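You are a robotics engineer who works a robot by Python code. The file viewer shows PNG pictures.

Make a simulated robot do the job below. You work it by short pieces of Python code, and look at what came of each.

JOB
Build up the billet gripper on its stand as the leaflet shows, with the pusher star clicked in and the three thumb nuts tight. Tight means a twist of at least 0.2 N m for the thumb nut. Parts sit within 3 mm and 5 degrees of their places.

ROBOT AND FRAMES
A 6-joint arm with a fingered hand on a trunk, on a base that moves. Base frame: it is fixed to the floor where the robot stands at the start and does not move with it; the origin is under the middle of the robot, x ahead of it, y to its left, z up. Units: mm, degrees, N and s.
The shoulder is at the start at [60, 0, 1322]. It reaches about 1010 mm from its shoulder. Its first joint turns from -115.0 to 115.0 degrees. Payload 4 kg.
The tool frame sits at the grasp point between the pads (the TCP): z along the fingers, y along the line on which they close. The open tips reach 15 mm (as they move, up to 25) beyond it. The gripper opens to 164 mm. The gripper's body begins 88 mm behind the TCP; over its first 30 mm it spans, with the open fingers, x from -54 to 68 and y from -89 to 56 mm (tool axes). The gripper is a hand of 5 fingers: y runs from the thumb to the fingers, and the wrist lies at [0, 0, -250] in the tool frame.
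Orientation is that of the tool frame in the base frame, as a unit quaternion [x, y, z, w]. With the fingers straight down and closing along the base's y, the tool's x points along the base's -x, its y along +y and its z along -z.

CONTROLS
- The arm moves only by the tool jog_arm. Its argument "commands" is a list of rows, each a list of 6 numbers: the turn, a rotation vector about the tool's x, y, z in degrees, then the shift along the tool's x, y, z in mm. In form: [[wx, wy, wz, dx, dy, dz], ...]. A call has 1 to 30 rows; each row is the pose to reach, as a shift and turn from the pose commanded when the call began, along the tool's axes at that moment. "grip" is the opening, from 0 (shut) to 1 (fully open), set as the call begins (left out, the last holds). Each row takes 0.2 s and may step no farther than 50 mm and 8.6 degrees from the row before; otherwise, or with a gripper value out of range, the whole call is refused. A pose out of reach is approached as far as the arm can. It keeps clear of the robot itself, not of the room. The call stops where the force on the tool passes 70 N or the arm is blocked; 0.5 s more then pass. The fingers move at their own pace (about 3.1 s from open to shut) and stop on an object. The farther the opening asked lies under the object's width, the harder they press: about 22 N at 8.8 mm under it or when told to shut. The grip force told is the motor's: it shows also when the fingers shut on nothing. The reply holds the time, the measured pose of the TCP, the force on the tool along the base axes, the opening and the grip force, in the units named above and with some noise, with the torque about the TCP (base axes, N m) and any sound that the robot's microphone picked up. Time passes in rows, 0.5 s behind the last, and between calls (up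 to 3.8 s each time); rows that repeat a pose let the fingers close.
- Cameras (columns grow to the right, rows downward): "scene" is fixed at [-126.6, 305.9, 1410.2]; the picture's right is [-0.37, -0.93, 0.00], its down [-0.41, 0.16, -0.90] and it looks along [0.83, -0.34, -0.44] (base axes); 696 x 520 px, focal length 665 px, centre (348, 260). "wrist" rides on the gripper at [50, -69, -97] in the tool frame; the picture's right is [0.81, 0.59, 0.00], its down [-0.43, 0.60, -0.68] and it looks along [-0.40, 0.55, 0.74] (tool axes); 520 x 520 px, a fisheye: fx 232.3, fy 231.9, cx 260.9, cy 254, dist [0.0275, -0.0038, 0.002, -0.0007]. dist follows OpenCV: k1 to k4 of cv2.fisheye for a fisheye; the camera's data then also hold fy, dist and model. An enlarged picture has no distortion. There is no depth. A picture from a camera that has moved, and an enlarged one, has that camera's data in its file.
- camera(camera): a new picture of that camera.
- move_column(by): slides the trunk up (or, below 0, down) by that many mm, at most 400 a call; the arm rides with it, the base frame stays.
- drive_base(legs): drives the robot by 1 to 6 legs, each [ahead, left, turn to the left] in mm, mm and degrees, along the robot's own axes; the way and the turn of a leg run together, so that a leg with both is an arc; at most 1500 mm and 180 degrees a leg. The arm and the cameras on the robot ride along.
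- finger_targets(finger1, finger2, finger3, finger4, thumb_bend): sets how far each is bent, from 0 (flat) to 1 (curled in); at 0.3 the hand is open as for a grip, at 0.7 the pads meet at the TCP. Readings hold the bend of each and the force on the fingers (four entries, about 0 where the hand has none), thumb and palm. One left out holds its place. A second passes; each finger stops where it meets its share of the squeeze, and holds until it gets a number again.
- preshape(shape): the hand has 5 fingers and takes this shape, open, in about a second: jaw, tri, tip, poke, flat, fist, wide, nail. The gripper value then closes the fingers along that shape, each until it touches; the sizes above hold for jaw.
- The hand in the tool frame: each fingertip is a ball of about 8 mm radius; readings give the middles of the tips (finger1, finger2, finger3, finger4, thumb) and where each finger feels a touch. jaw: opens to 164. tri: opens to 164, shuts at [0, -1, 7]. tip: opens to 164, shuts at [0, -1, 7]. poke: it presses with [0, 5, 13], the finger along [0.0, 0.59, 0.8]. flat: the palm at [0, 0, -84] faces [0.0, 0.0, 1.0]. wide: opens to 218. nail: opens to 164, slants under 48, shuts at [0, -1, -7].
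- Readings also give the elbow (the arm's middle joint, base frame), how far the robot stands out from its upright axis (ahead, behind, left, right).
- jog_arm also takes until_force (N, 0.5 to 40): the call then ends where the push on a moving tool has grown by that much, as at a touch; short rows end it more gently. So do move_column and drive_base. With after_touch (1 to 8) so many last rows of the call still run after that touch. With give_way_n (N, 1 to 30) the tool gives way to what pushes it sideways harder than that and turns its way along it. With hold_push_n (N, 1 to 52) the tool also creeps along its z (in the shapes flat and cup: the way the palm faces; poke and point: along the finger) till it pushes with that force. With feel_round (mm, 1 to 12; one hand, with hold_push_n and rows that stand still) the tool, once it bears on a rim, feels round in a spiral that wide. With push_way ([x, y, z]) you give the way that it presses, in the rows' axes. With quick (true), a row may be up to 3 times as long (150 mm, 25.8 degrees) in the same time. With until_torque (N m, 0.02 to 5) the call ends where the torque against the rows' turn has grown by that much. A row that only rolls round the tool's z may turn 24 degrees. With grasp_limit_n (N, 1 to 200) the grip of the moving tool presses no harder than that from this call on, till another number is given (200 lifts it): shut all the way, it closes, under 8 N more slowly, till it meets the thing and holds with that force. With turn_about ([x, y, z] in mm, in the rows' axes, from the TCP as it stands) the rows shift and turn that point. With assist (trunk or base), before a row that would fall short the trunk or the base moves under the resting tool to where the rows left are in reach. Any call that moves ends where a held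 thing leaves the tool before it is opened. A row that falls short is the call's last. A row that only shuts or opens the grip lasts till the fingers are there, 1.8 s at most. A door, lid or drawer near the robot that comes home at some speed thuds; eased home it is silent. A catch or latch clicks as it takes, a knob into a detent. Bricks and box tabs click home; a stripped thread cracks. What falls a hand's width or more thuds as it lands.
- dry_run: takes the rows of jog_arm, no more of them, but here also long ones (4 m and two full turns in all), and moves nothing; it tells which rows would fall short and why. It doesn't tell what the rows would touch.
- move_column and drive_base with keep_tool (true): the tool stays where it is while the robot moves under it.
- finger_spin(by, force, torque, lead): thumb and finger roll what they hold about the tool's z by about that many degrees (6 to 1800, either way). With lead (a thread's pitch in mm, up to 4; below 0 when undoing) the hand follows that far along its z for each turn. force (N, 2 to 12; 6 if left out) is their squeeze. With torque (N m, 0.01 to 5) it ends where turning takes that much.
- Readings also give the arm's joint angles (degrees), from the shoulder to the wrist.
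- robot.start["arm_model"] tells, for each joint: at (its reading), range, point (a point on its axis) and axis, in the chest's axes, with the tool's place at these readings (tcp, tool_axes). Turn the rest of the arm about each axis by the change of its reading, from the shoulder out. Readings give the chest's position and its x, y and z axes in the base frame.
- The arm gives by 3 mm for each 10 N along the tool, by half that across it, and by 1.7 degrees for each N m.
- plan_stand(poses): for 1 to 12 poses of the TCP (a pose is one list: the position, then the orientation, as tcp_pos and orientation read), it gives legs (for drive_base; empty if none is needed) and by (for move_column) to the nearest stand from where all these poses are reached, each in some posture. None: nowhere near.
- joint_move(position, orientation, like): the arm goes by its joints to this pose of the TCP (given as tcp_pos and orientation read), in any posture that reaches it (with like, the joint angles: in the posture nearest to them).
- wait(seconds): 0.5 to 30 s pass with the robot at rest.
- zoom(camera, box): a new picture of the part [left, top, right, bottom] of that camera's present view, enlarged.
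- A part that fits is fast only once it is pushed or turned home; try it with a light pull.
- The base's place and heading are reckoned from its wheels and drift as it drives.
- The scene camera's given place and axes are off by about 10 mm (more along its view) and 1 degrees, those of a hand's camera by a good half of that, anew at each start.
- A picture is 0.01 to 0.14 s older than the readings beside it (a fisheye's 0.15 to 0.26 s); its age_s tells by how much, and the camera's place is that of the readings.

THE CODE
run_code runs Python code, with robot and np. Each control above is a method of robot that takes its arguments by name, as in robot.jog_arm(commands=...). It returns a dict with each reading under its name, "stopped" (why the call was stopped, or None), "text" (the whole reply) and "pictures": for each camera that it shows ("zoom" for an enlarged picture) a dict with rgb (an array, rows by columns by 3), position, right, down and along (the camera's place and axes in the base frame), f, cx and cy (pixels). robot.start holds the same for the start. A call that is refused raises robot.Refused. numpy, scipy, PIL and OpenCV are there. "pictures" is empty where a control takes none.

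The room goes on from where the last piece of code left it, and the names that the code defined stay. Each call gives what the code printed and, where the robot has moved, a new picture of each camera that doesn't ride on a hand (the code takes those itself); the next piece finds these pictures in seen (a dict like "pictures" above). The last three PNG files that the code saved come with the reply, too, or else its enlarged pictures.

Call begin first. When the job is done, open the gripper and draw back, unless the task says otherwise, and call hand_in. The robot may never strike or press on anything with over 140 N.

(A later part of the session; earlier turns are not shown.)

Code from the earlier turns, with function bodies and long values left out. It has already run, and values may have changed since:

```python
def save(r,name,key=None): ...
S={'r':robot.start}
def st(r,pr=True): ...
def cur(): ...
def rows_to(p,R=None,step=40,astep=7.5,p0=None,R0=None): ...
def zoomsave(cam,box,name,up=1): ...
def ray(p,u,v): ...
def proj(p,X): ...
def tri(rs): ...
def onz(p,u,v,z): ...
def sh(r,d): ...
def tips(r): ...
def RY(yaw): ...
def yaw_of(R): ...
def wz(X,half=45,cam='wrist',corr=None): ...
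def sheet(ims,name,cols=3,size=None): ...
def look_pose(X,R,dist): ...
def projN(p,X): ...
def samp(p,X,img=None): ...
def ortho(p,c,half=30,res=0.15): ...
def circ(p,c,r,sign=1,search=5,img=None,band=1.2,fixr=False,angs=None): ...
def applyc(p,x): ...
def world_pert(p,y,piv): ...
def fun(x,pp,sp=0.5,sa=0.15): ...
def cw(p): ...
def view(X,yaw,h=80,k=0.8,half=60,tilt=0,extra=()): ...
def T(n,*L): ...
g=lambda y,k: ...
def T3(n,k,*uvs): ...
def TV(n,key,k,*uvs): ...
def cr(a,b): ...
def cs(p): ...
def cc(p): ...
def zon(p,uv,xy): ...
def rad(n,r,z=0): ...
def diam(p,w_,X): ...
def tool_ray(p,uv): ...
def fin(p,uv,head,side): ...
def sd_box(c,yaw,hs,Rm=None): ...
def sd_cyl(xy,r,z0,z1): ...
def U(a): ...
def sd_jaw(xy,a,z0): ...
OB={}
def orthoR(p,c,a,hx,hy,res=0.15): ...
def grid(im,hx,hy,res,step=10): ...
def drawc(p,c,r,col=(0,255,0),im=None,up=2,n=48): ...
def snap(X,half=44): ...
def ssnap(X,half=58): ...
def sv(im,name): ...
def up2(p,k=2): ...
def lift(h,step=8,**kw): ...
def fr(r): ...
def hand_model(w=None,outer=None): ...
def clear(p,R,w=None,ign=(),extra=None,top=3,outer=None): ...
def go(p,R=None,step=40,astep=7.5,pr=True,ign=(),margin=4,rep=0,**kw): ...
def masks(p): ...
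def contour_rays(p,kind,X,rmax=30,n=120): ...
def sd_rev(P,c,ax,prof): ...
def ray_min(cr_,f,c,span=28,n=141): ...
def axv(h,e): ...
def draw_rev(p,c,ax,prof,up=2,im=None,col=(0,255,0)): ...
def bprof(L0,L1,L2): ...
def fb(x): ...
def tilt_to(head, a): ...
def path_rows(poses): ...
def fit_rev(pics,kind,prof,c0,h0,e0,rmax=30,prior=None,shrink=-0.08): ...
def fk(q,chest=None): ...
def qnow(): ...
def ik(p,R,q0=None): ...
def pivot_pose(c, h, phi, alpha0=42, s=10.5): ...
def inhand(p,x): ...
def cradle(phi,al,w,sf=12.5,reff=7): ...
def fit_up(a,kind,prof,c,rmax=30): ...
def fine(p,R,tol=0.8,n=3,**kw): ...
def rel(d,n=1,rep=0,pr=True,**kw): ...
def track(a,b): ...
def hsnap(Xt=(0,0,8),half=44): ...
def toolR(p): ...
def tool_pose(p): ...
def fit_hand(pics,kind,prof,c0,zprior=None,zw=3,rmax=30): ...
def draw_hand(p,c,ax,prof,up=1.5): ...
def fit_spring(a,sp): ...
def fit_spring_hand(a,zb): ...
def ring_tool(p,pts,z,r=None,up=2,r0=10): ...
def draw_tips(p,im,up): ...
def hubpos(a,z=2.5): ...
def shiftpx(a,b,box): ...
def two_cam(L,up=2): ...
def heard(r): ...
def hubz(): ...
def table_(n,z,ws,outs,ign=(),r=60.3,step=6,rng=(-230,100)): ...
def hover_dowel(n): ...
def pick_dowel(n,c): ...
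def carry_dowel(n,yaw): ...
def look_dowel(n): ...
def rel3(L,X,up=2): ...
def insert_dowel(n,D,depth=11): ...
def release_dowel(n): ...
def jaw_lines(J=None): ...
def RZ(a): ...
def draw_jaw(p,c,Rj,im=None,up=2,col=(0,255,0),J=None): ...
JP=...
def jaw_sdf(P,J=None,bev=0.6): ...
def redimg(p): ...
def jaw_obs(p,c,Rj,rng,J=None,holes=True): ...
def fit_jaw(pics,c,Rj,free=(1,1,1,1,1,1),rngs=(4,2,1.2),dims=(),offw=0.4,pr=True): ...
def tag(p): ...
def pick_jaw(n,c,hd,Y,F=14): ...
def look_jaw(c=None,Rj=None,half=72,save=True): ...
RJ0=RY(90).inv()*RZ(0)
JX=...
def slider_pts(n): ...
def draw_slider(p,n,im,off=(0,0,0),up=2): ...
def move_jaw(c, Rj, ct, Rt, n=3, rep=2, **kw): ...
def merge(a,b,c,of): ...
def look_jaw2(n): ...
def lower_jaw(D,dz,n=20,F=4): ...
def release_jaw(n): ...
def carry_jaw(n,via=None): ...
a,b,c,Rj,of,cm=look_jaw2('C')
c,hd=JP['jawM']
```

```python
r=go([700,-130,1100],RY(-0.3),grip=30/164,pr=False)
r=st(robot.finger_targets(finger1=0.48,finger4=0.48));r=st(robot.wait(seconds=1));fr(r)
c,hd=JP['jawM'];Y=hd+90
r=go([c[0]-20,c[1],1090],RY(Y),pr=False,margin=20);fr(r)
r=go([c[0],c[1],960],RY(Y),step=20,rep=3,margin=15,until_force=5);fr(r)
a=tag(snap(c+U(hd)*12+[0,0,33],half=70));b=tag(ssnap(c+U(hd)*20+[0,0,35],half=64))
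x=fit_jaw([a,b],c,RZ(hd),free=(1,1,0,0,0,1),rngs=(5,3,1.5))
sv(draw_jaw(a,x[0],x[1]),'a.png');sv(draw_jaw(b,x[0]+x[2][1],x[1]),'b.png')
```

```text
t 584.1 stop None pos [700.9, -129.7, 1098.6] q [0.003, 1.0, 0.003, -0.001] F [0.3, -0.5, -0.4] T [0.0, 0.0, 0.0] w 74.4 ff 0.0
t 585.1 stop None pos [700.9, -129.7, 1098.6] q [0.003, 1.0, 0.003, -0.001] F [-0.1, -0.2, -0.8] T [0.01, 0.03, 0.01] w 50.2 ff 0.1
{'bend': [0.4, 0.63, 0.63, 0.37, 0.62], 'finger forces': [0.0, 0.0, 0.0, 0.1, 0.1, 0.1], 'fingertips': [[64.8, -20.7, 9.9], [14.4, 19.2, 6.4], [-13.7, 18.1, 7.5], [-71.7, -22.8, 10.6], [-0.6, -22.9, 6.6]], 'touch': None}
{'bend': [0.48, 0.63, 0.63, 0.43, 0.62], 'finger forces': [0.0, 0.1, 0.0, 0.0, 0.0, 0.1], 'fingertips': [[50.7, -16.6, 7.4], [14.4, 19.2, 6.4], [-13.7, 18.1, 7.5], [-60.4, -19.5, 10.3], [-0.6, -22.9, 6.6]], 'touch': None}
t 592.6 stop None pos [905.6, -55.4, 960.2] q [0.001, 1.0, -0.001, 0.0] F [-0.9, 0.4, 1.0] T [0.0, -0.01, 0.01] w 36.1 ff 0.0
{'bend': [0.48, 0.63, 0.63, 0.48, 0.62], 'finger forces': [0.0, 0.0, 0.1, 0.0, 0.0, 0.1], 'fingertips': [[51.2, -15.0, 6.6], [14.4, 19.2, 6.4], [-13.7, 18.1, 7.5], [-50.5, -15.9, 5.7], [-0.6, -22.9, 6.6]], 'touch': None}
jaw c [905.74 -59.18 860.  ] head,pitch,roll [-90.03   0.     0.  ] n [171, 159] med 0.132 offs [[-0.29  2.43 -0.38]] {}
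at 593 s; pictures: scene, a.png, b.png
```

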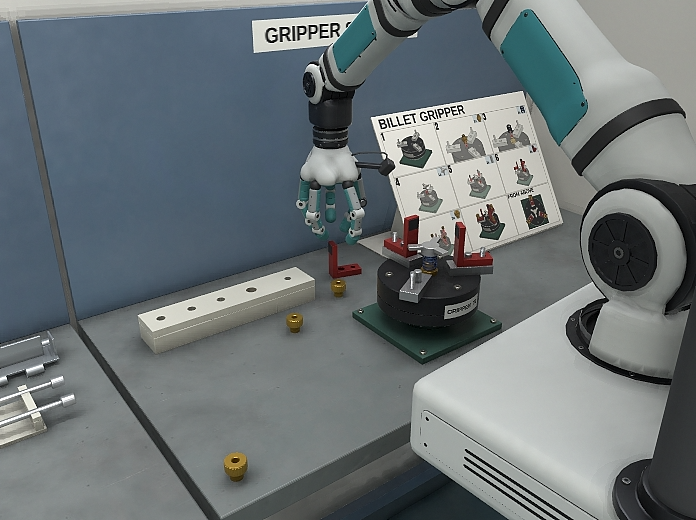

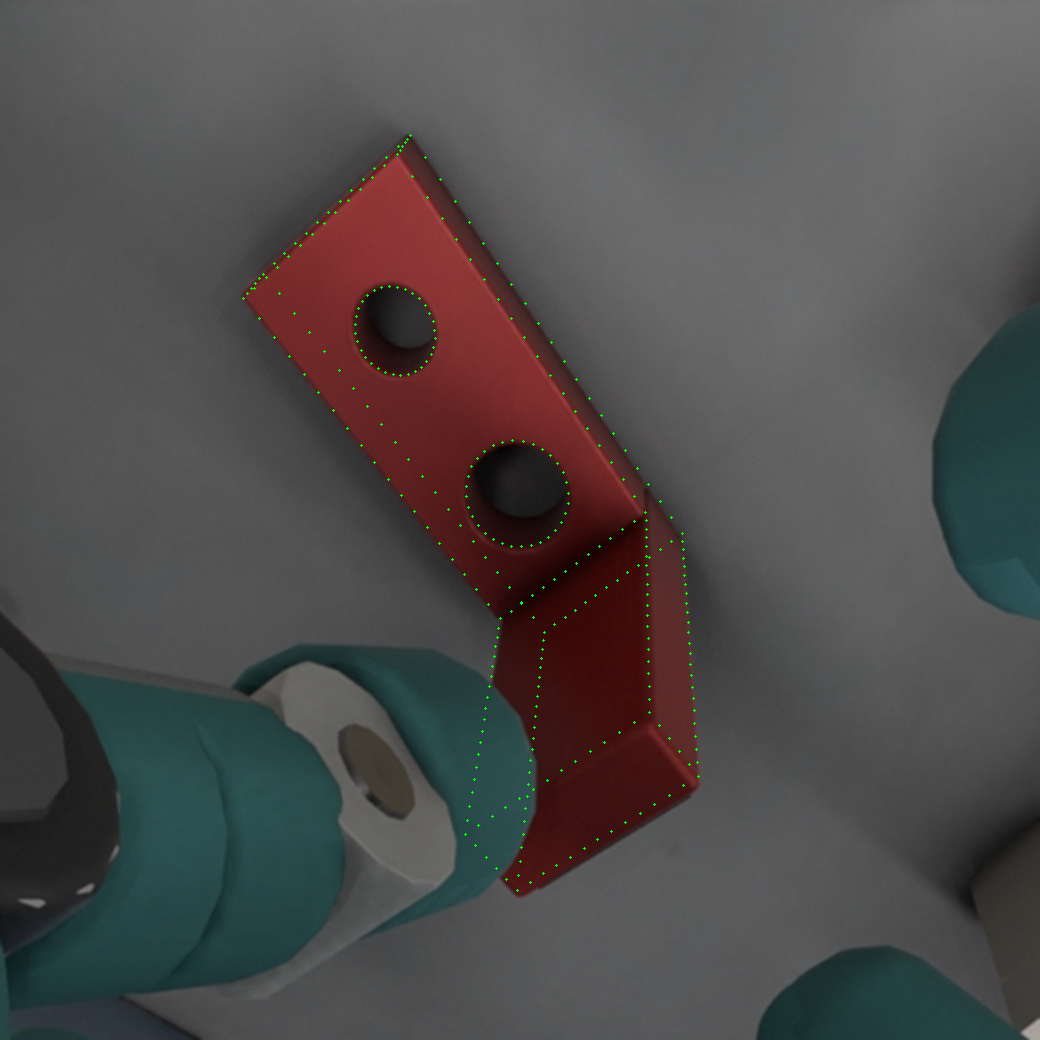

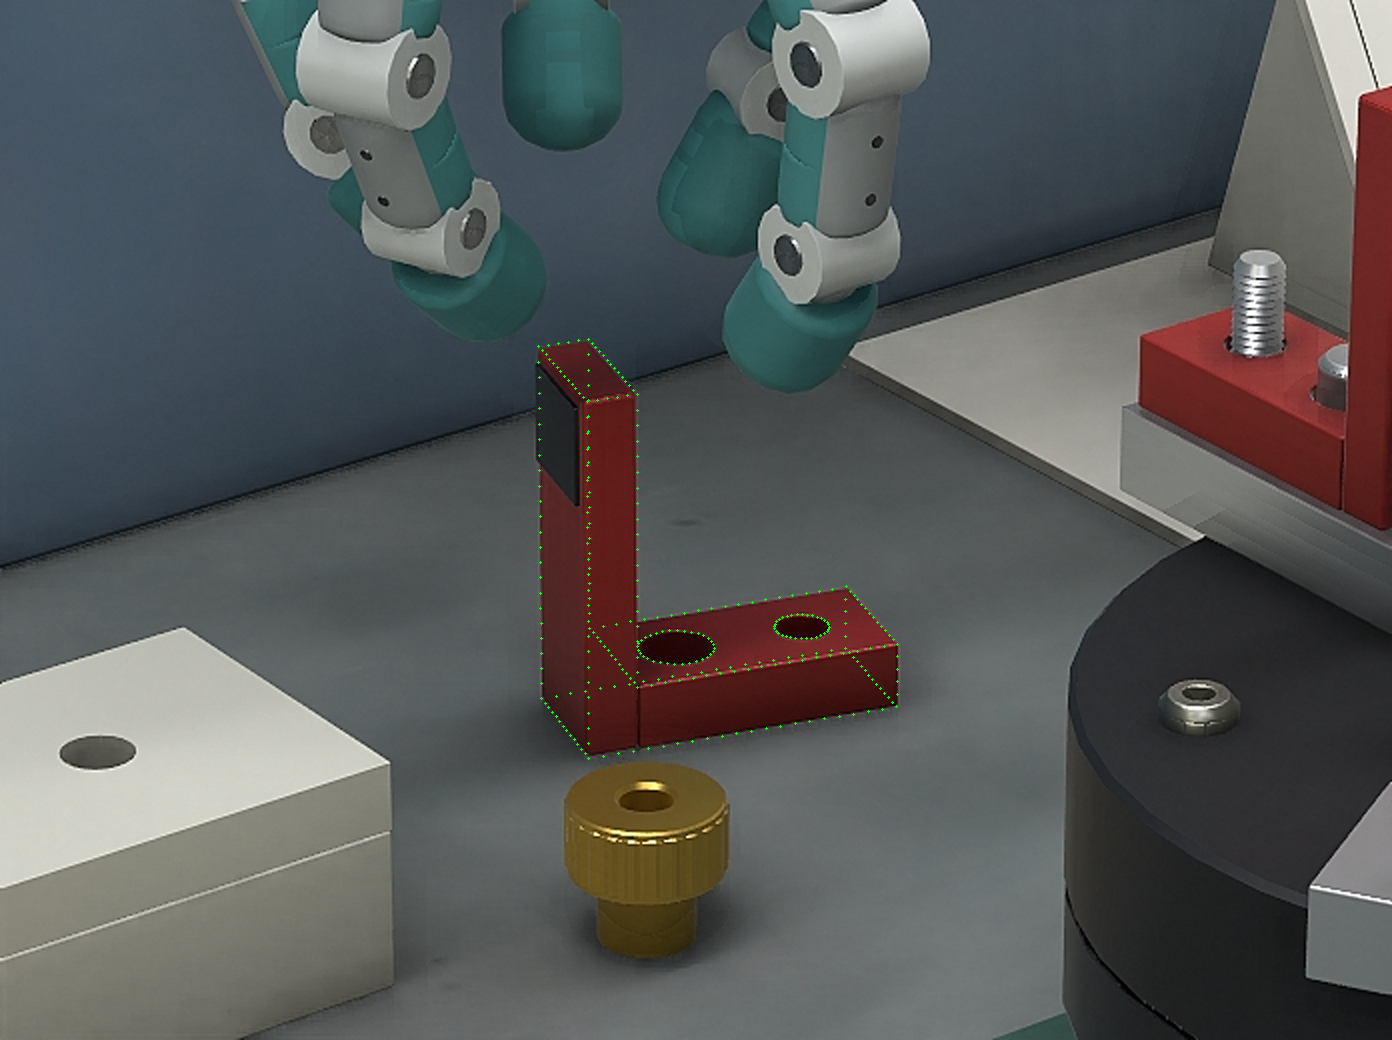

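```python
t=np.array([905.7,-57.2]);Y=0
go([t[0],t[1],943],RY(Y),step=10,pr=False,rep=1,ign=['jawM'])
r=go([t[0],t[1],919.5],RY(Y),step=6,ign=['jawM'],rep=2,margin=2,until_force=5)
r=st(robot.finger_targets(finger2=0.76,finger3=0.76,thumb_bend=0.76));fr(r)
r=st(robot.wait(seconds=1.0));fr(r)
a=hsnap((0,-14,36),72);sv(up2(a,1.5),'a.png')
```

```text
t 595.1 stop None pos [904.6, -55.9, 919.2] q [0.001, 1.0, 0.003, 0.001] F [-0.3, 0.1, -0.1] T [-0.01, -0.01, -0.06] w 36.1 ff 0.0
t 596.4 stop None pos [905.1, -57.1, 920.3] q [0.002, 1.0, 0.003, 0.001] F [0.1, -0.9, 1.7] T [0.02, 0.02, 0.0] w 36.1 ff 7.1
{'bend': [0.48, 0.66, 0.67, 0.48, 0.7], 'finger forces': [0.0, 3.0, 3.6, 0.0, 7.1, 0.1], 'fingertips': [[51.2, -15.0, 6.6], [8.3, 13.7, 7.1], [-8.0, 13.5, 5.8], [-50.5, -15.9, 5.7], [0.0, -8.7, 6.7]], 'touch': [None, [8.6, 7.5, 7.3], [-7.9, 7.6, 6.2], None, [-0.1, -4.3, 6.8]]}
t 597.4 stop None pos [905.1, -56.9, 920.2] q [0.002, 1.0, 0.003, 0.001] F [0.3, -0.5, 2.1] T [0.01, 0.01, 0.0] w 36.5 ff 9.0
{'bend': [0.48, 0.66, 0.66, 0.48, 0.7], 'finger forces': [0.1, 4.0, 4.7, 0.0, 9.0, 0.1], 'fingertips': [[51.2, -15.0, 6.6], [7.7, 14.0, 7.0], [-7.5, 13.6, 7.2], [-50.5, -15.9, 5.7], [0.2, -8.2, 7.6]], 'touch': [None, [9.2, 7.7, 6.7], [-8.5, 7.0, 5.8], None, [0.0, -3.2, 7.0]]}
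at 597 s; pictures: scene, a.png
```

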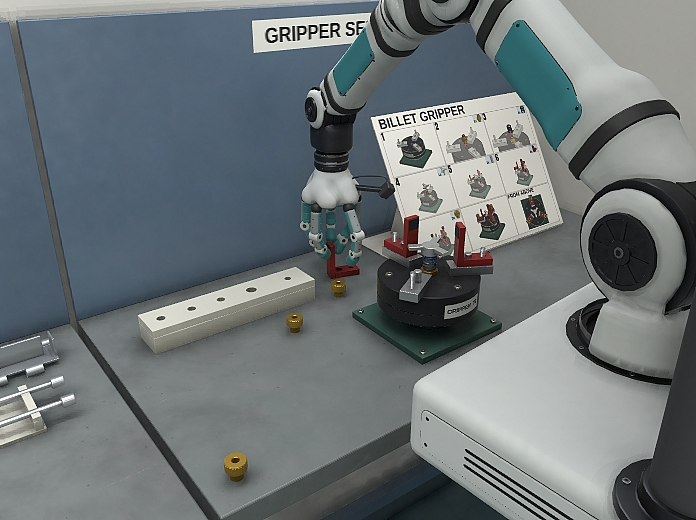

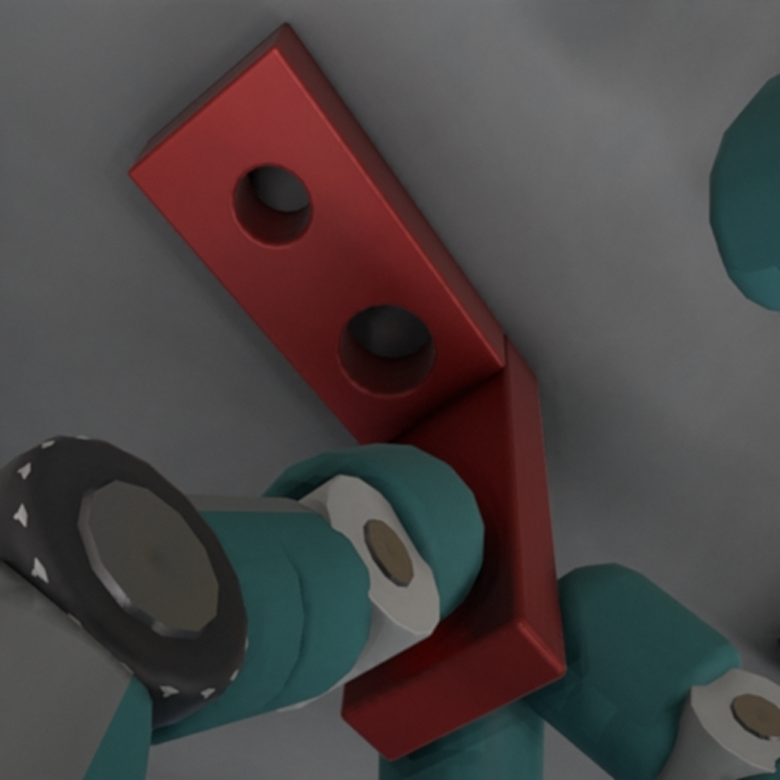

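```python
r=st(robot.finger_targets(finger2=0.82,finger3=0.82,thumb_bend=0.82));fr(r)
r=rel([0,0,15],5,rep=4);fr(r);print(heard(r));del OB['jawM']
S['jc']=np.array([0,1.5,59]);S['jR']=RJ0;S['extra']=JX
a,b,c,Rj,of=look_jaw()
```

```text
t 598.2 stop None pos [904.8, -56.9, 920.1] q [0.001, 1.0, 0.002, 0.001] F [-0.1, -0.2, 0.0] T [-0.01, 0.01, 0.03] w 36.8 ff 12.4
{'bend': [0.48, 0.66, 0.66, 0.48, 0.69], 'finger forces': [0.0, 6.0, 6.4, 0.0, 12.4, 0.0], 'fingertips': [[51.2, -15.0, 6.6], [7.4, 15.3, 6.8], [-7.9, 14.9, 7.2], [-50.5, -15.9, 5.7], [-0.1, -6.5, 4.9]], 'touch': [None, [8.1, 9.0, 6.6], [-8.4, 9.1, 6.4], None, [0.2, -0.8, 6.4]]}
t 600.1 stop None pos [905.1, -55.9, 933.8] q [0.001, 1.0, 0.002, 0.001] F [-1.1, -0.5, -1.2] T [0.02, 0.02, 0.0] w 36.8 ff 12.3
{'bend': [0.48, 0.66, 0.66, 0.48, 0.69], 'finger forces': [0.0, 5.9, 6.3, 0.0, 12.2, 0.0], 'fingertips': [[51.2, -15.0, 6.6], [7.4, 15.3, 6.8], [-7.9, 14.9, 7.2], [-50.5, -15.9, 5.7], [-0.1, -6.5, 4.9]], 'touch': [None, [8.0, 9.1, 6.5], [-7.9, 9.7, 6.2], None, [0.0, -1.1, 5.6]]}
[]
jaw c [906.1  -55.31 876.82] head,pitch,roll [-9.051e+01 -3.650e+00  3.000e-02] n [128, 106] med 0.059 offs [[-0.    1.56 -2.01]] {}
in hand [-0.89  0.36 56.98] [-0.1  -3.88 -0.39]
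at 600 s; pictures: scene, a.png, b.png
```

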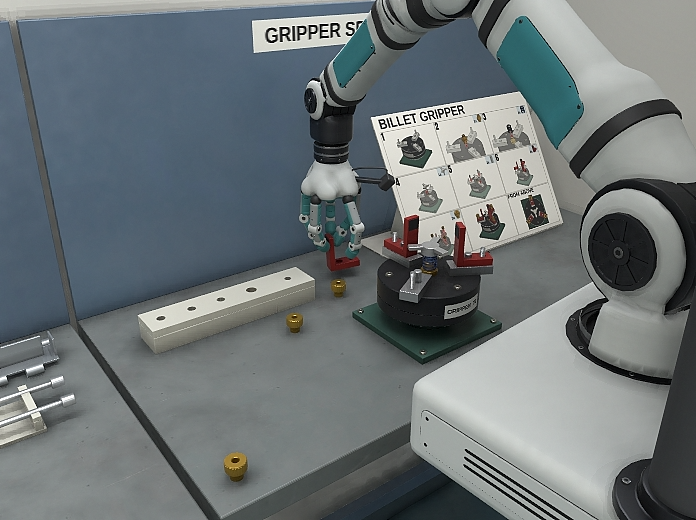

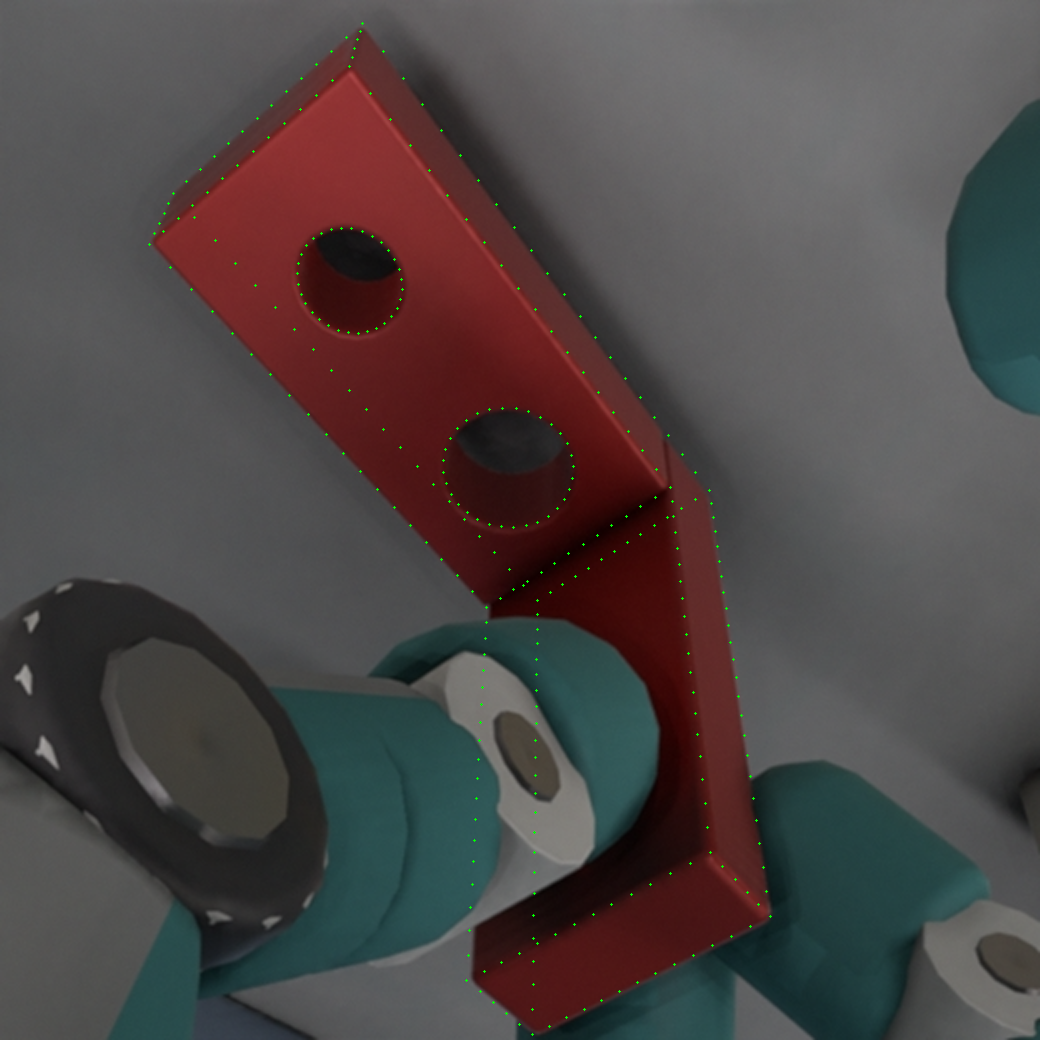

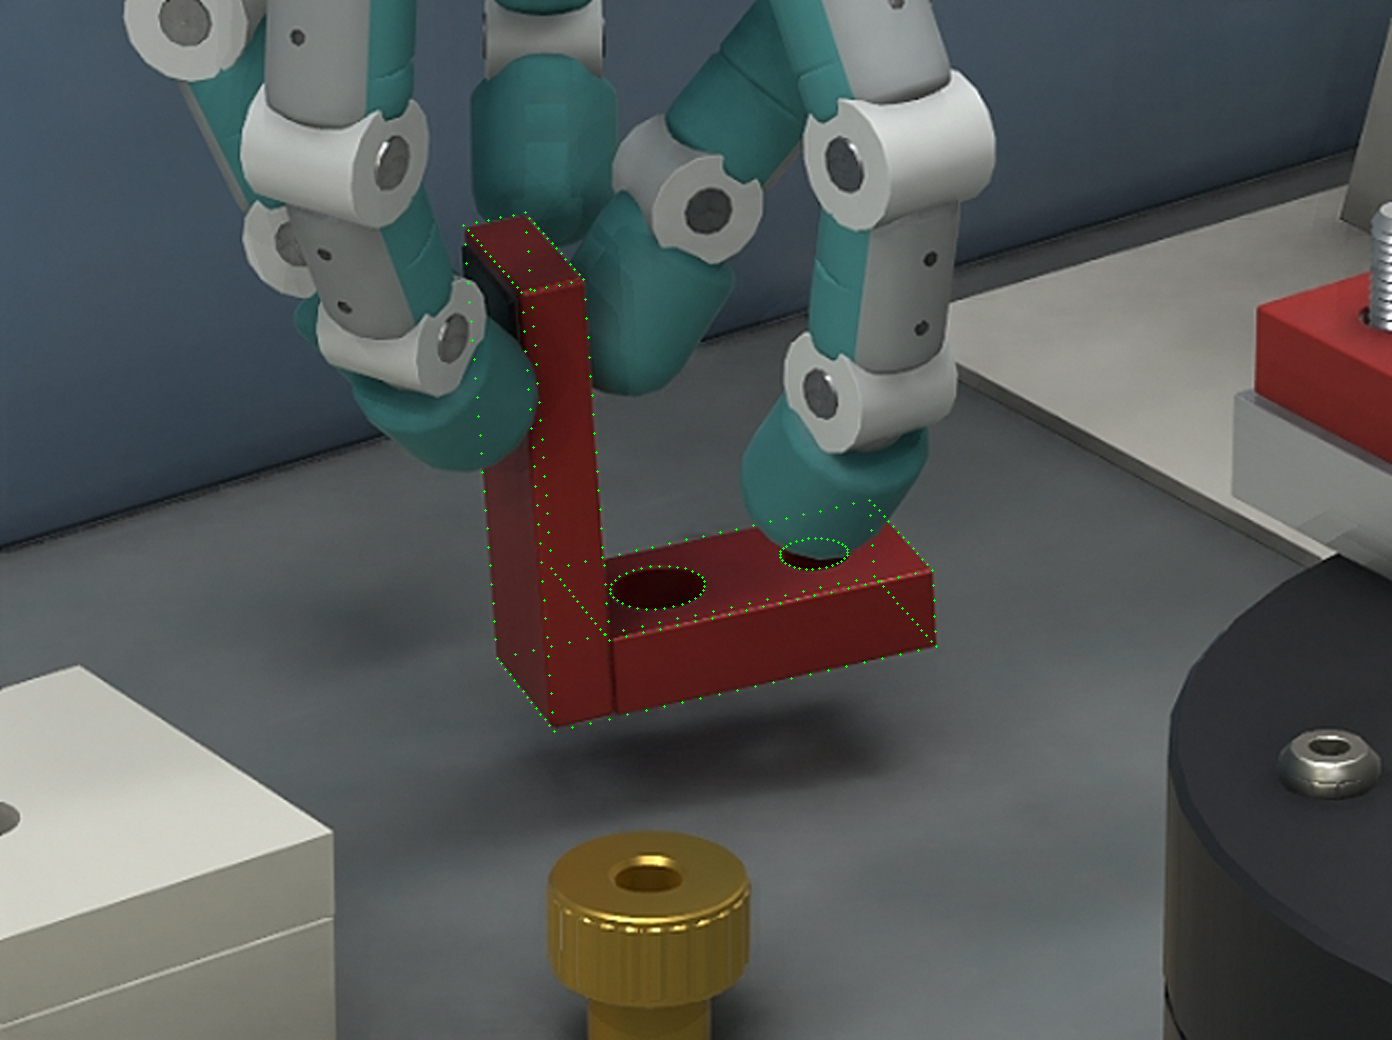

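```python
a,b,c,Rj,of,cm=carry_jaw('B',via=([720,20,1085],-60))
```

```text
[11.7, -3.0, 0.0, 127.6, -4.1, 52.9, 55.2]
{'bend': [0.48, 0.66, 0.66, 0.48, 0.69], 'finger forces': [0.0, 6.0, 6.2, 0.0, 12.2, 0.1], 'fingertips': [[51.2, -15.0, 6.6], [7.4, 15.3, 6.8], [-7.9, 14.9, 7.2], [-50.5, -15.9, 5.7], [-0.1, -6.5, 4.9]], 'touch': [None, [7.7, 8.3, 6.8], [-6.9, 9.8, 6.3], None, [-0.3, -0.5, 5.3]]}
t 611.5 stop None pos [659.6, -104.2, 1056.1] q [0.921, 0.389, 0.011, 0.03] F [-0.6, 0.6, -0.8] T [-0.02, 0.0, 0.02] w 36.8 ff 12.3
jaw c [ 659.23 -105.13  996.78] head,pitch,roll [134.94  -0.37   0.77] n [119, 128] med 0.062 offs [[ 8.11 -4.87 -3.06]] {}
merged [ 659.03 -105.08  997.84] to target [-2.14  2.46 33.14]
at 612 s; pictures: scene, a.png, b.png
```

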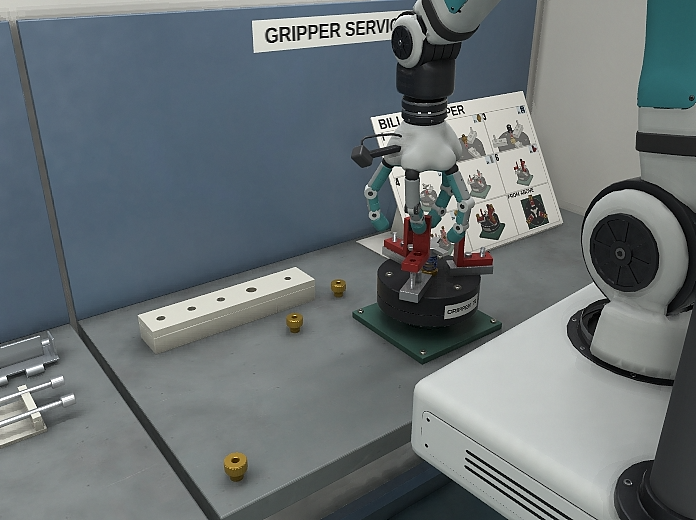

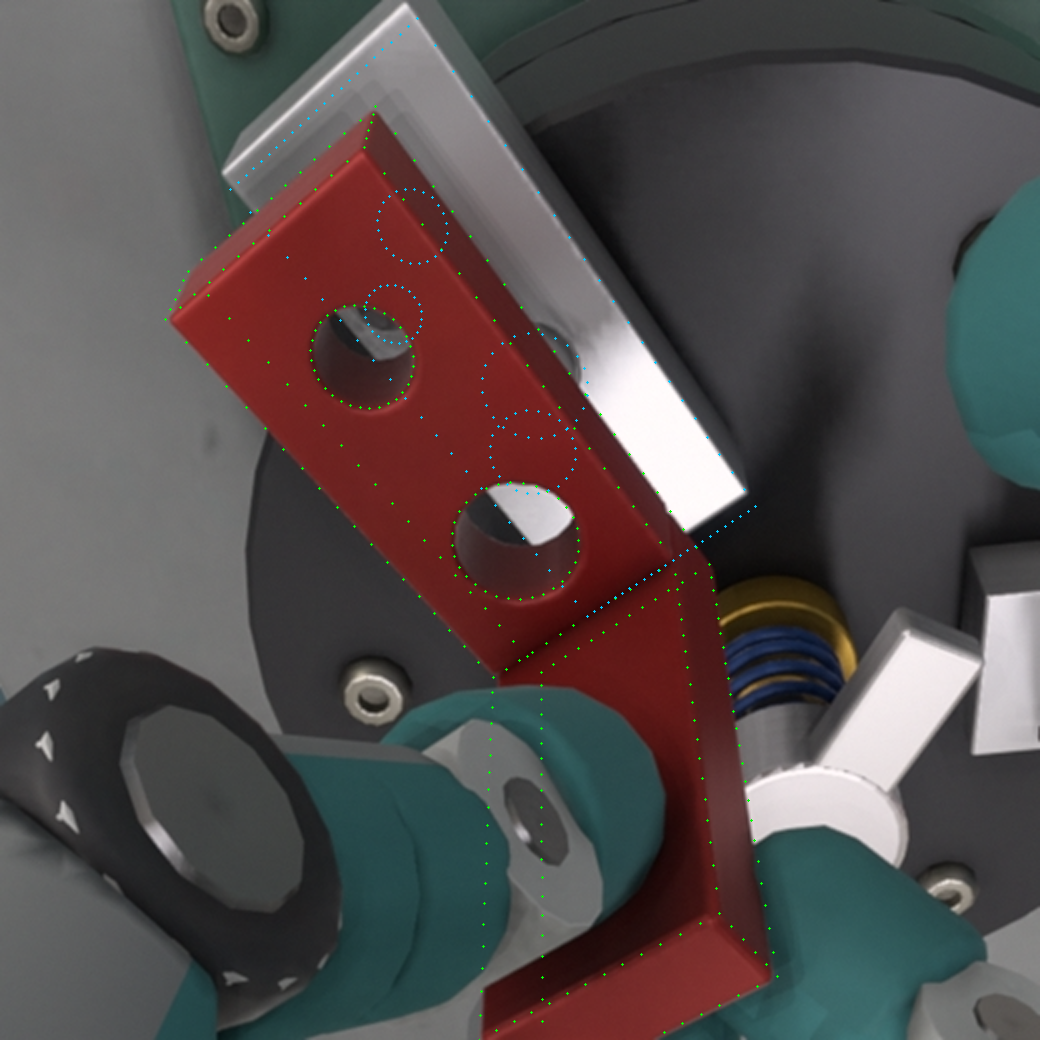

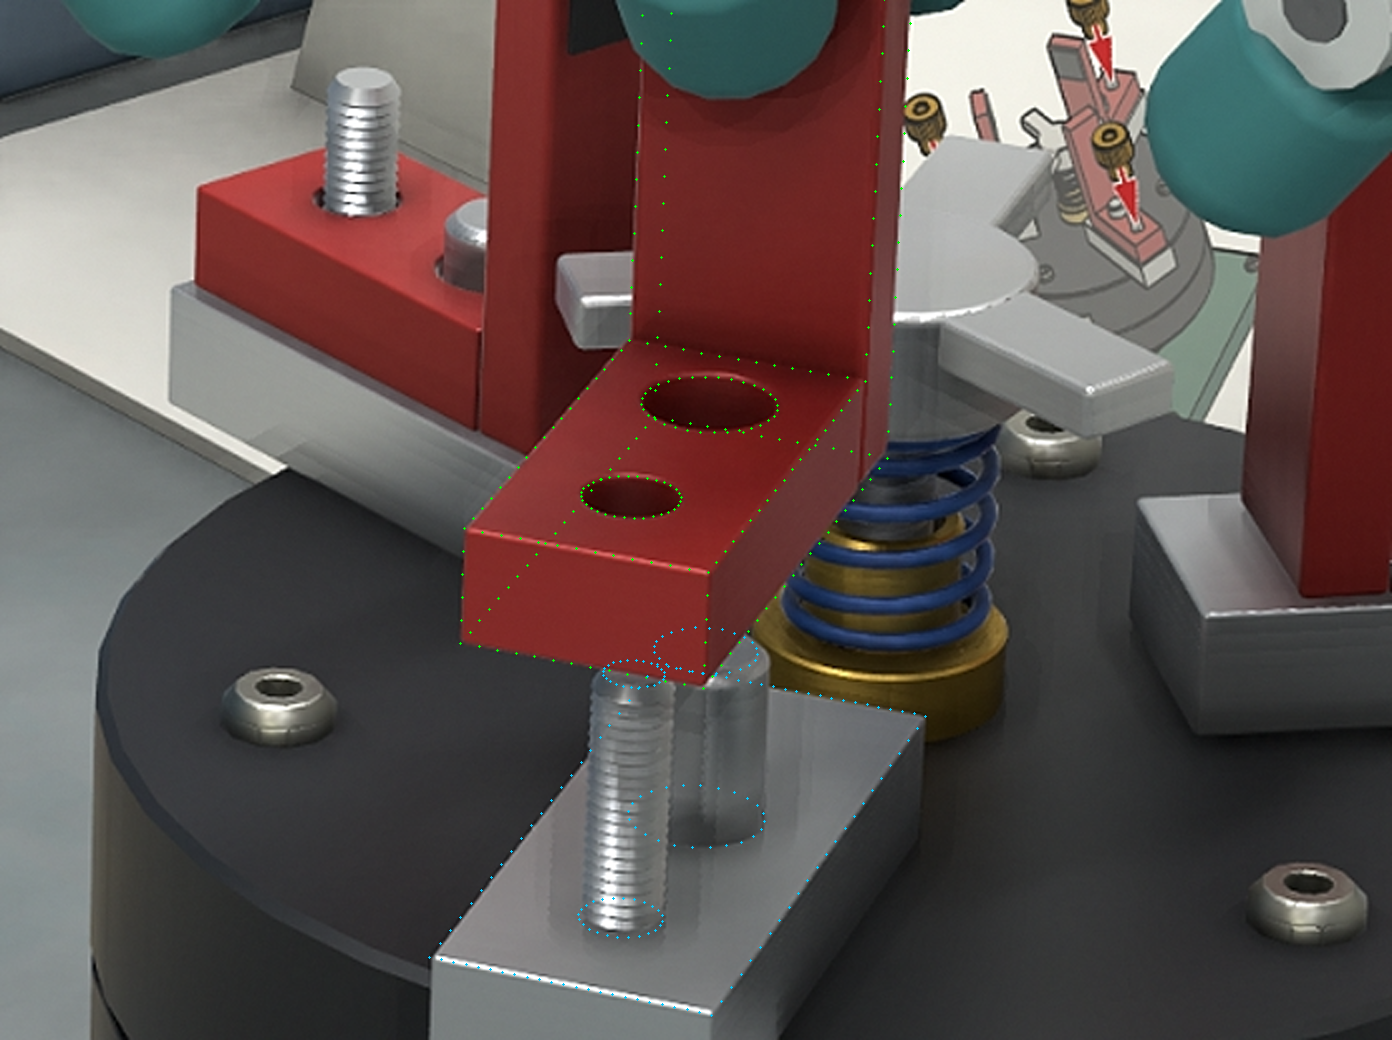

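```python
def toff(p,n,uvs,up=2):
    K=slider_pts(n)[1];out=[]
    for uv in uvs:
        X=onz(cc(p),uv[0]/up,uv[1]/up,964.7);out.append(min((X-k for k in K.values()),key=np.linalg.norm))
    print('toff',np.round(out,1).tolist());return np.mean(out,0)
to=toff(a,'B',[(407,3),(223,173),(746,493)])
of2=of.copy();of2[1]=of[1]+to
cm=merge(a,b,c-to,of2);print(cm-rad('B',44.6,964.7))
r=move_jaw(cm,Rj,rad('B',44.6,994.5),RZ(135.5),n=3,rep=3,until_force=4)
a,b,c,Rj,of,cm=look_jaw2('B')
```

```text
toff [[-1.2, 1.2, 0.0], [-0.8, 1.6, 0.0], [-1.7, 1.7, 0.0]]
[-0.76937131  1.25161895 32.61988682]
t 612.9 stop None pos [657.8, -105.7, 1052.3] q [0.919, 0.392, 0.017, 0.032] F [-0.3, -0.2, -0.6] T [0.01, 0.04, -0.01] w 36.8 ff 12.4
jaw c [ 660.94 -107.03  995.19] head,pitch,roll [1.3543e+02 4.0000e-02 1.4000e-01] n [115, 127] med 0.055 offs [[ 4.92 -3.76 -3.4 ]] {}
merged [ 661.04 -107.95  994.21] to target [-0.14 -0.42 29.51]
at 613 s; pictures: scene, a.png, b.png
```

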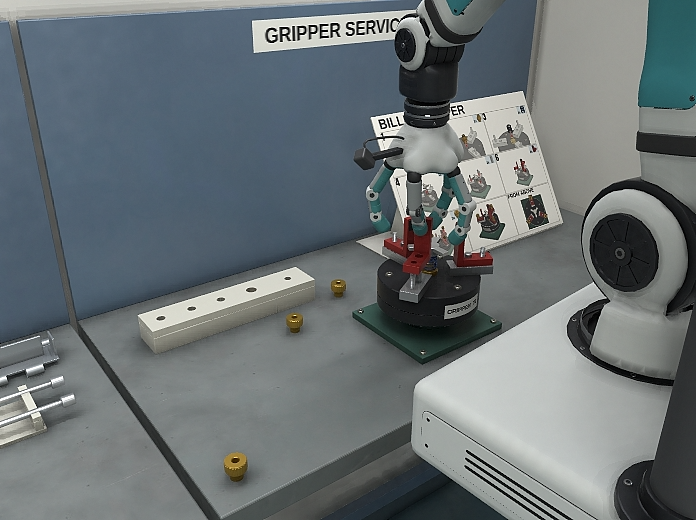

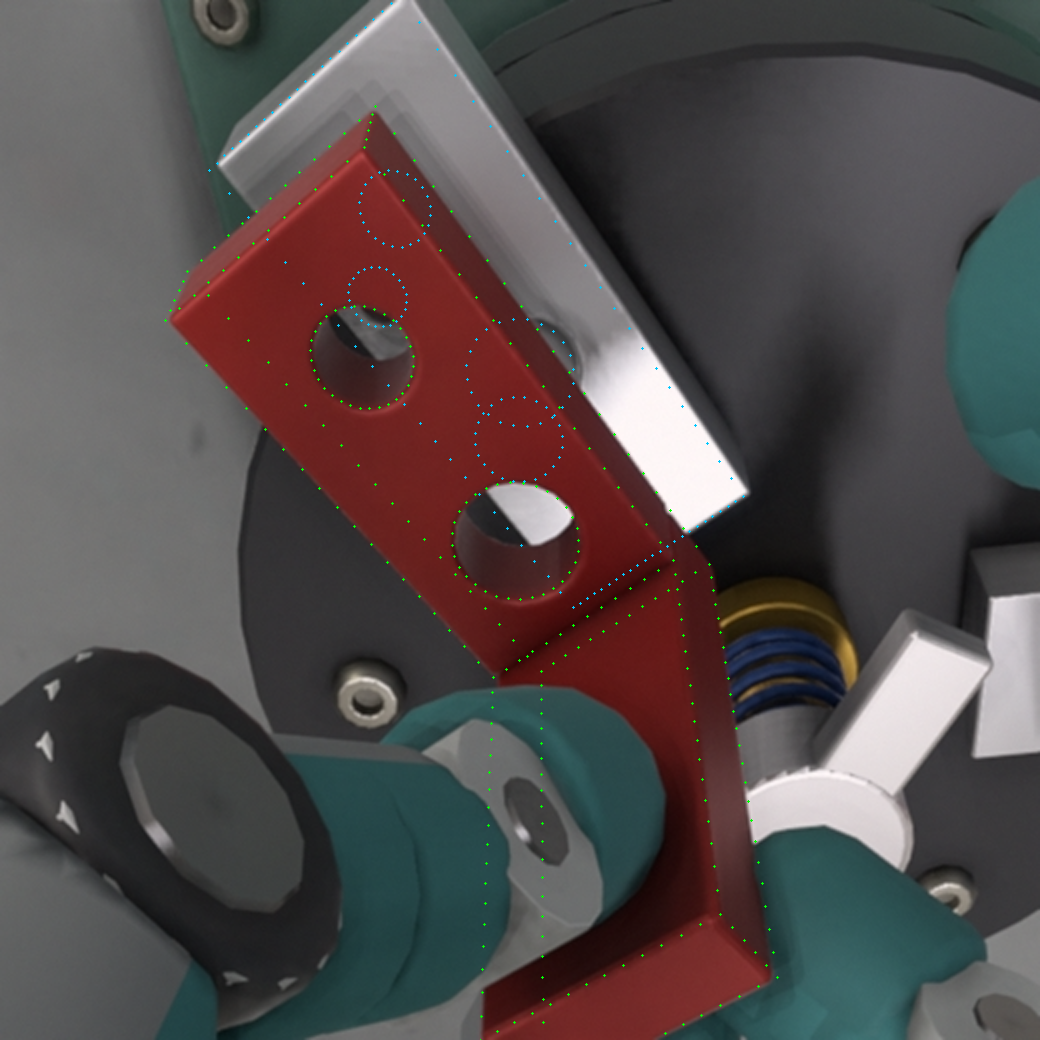

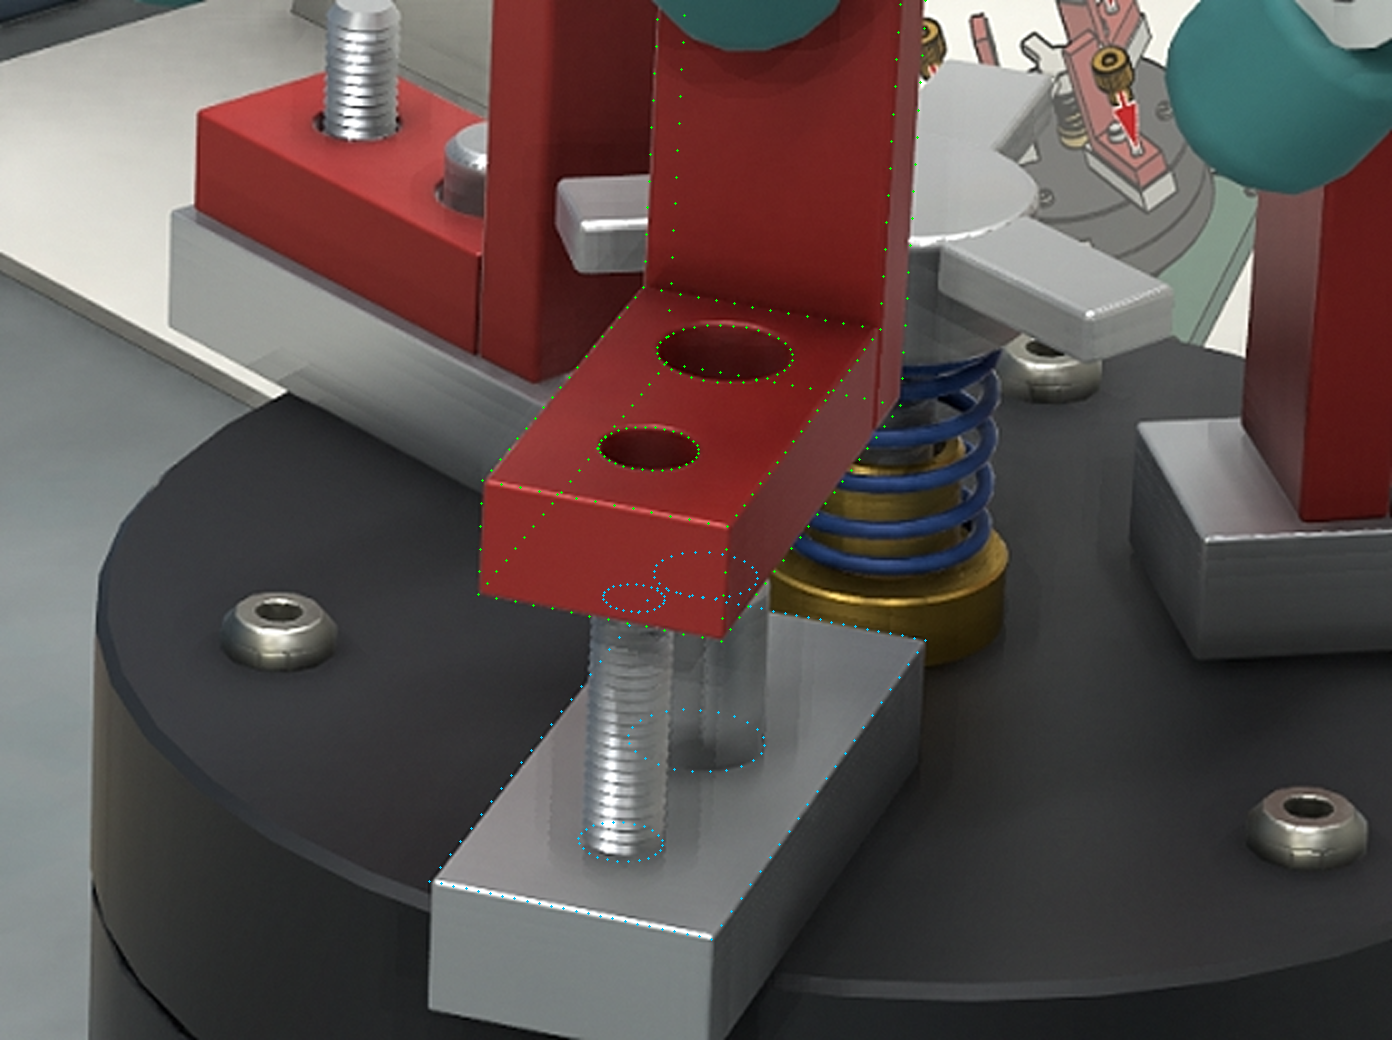

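```python
to=toff(a,'B',[(219,164),(749,492)])
of2=of.copy();of2[1]=of[1]+to
D=merge(a,b,c-to,of2)-rad('B',44.6,964.7);print(D)
r=lower_jaw(D,31.5,n=22)
a,b,c,Rj,of,cm=look_jaw2('B')
```

```text
toff [[1.1, 0.8, 0.0], [0.5, 0.7, 0.0]]
[-0.96939636 -0.34853182 30.09881138]
t 617.6 stop None pos [659.0, -104.8, 1022.4] q [0.919, 0.393, 0.02, 0.029] F [0.9, -0.9, 1.8] T [-0.03, -0.04, 0.0] w 36.9 ff 13.0
{'bend': [0.48, 0.66, 0.66, 0.48, 0.69], 'finger forces': [0.1, 6.6, 6.9, 0.0, 12.6, 0.0], 'fingertips': [[51.2, -15.0, 6.6], [7.4, 15.3, 6.8], [-6.9, 15.0, 7.3], [-50.5, -15.9, 5.7], [-0.1, -6.5, 4.9]], 'touch': [None, [8.3, 10.2, 6.7], [-7.1, 8.8, 6.2], None, [0.2, -0.6, 5.3]]}
[]
jaw c [ 662.28 -108.24  963.03] head,pitch,roll [ 1.3572e+02  1.6000e-01 -9.0000e-02] n [92, 118] med 0.087 offs [[ 3.17 -1.29  0.04]] {}
merged [ 661.98 -107.43  964.91] to target [0.81 0.11 0.21]
at 618 s; pictures: scene, a.png, b.png
```

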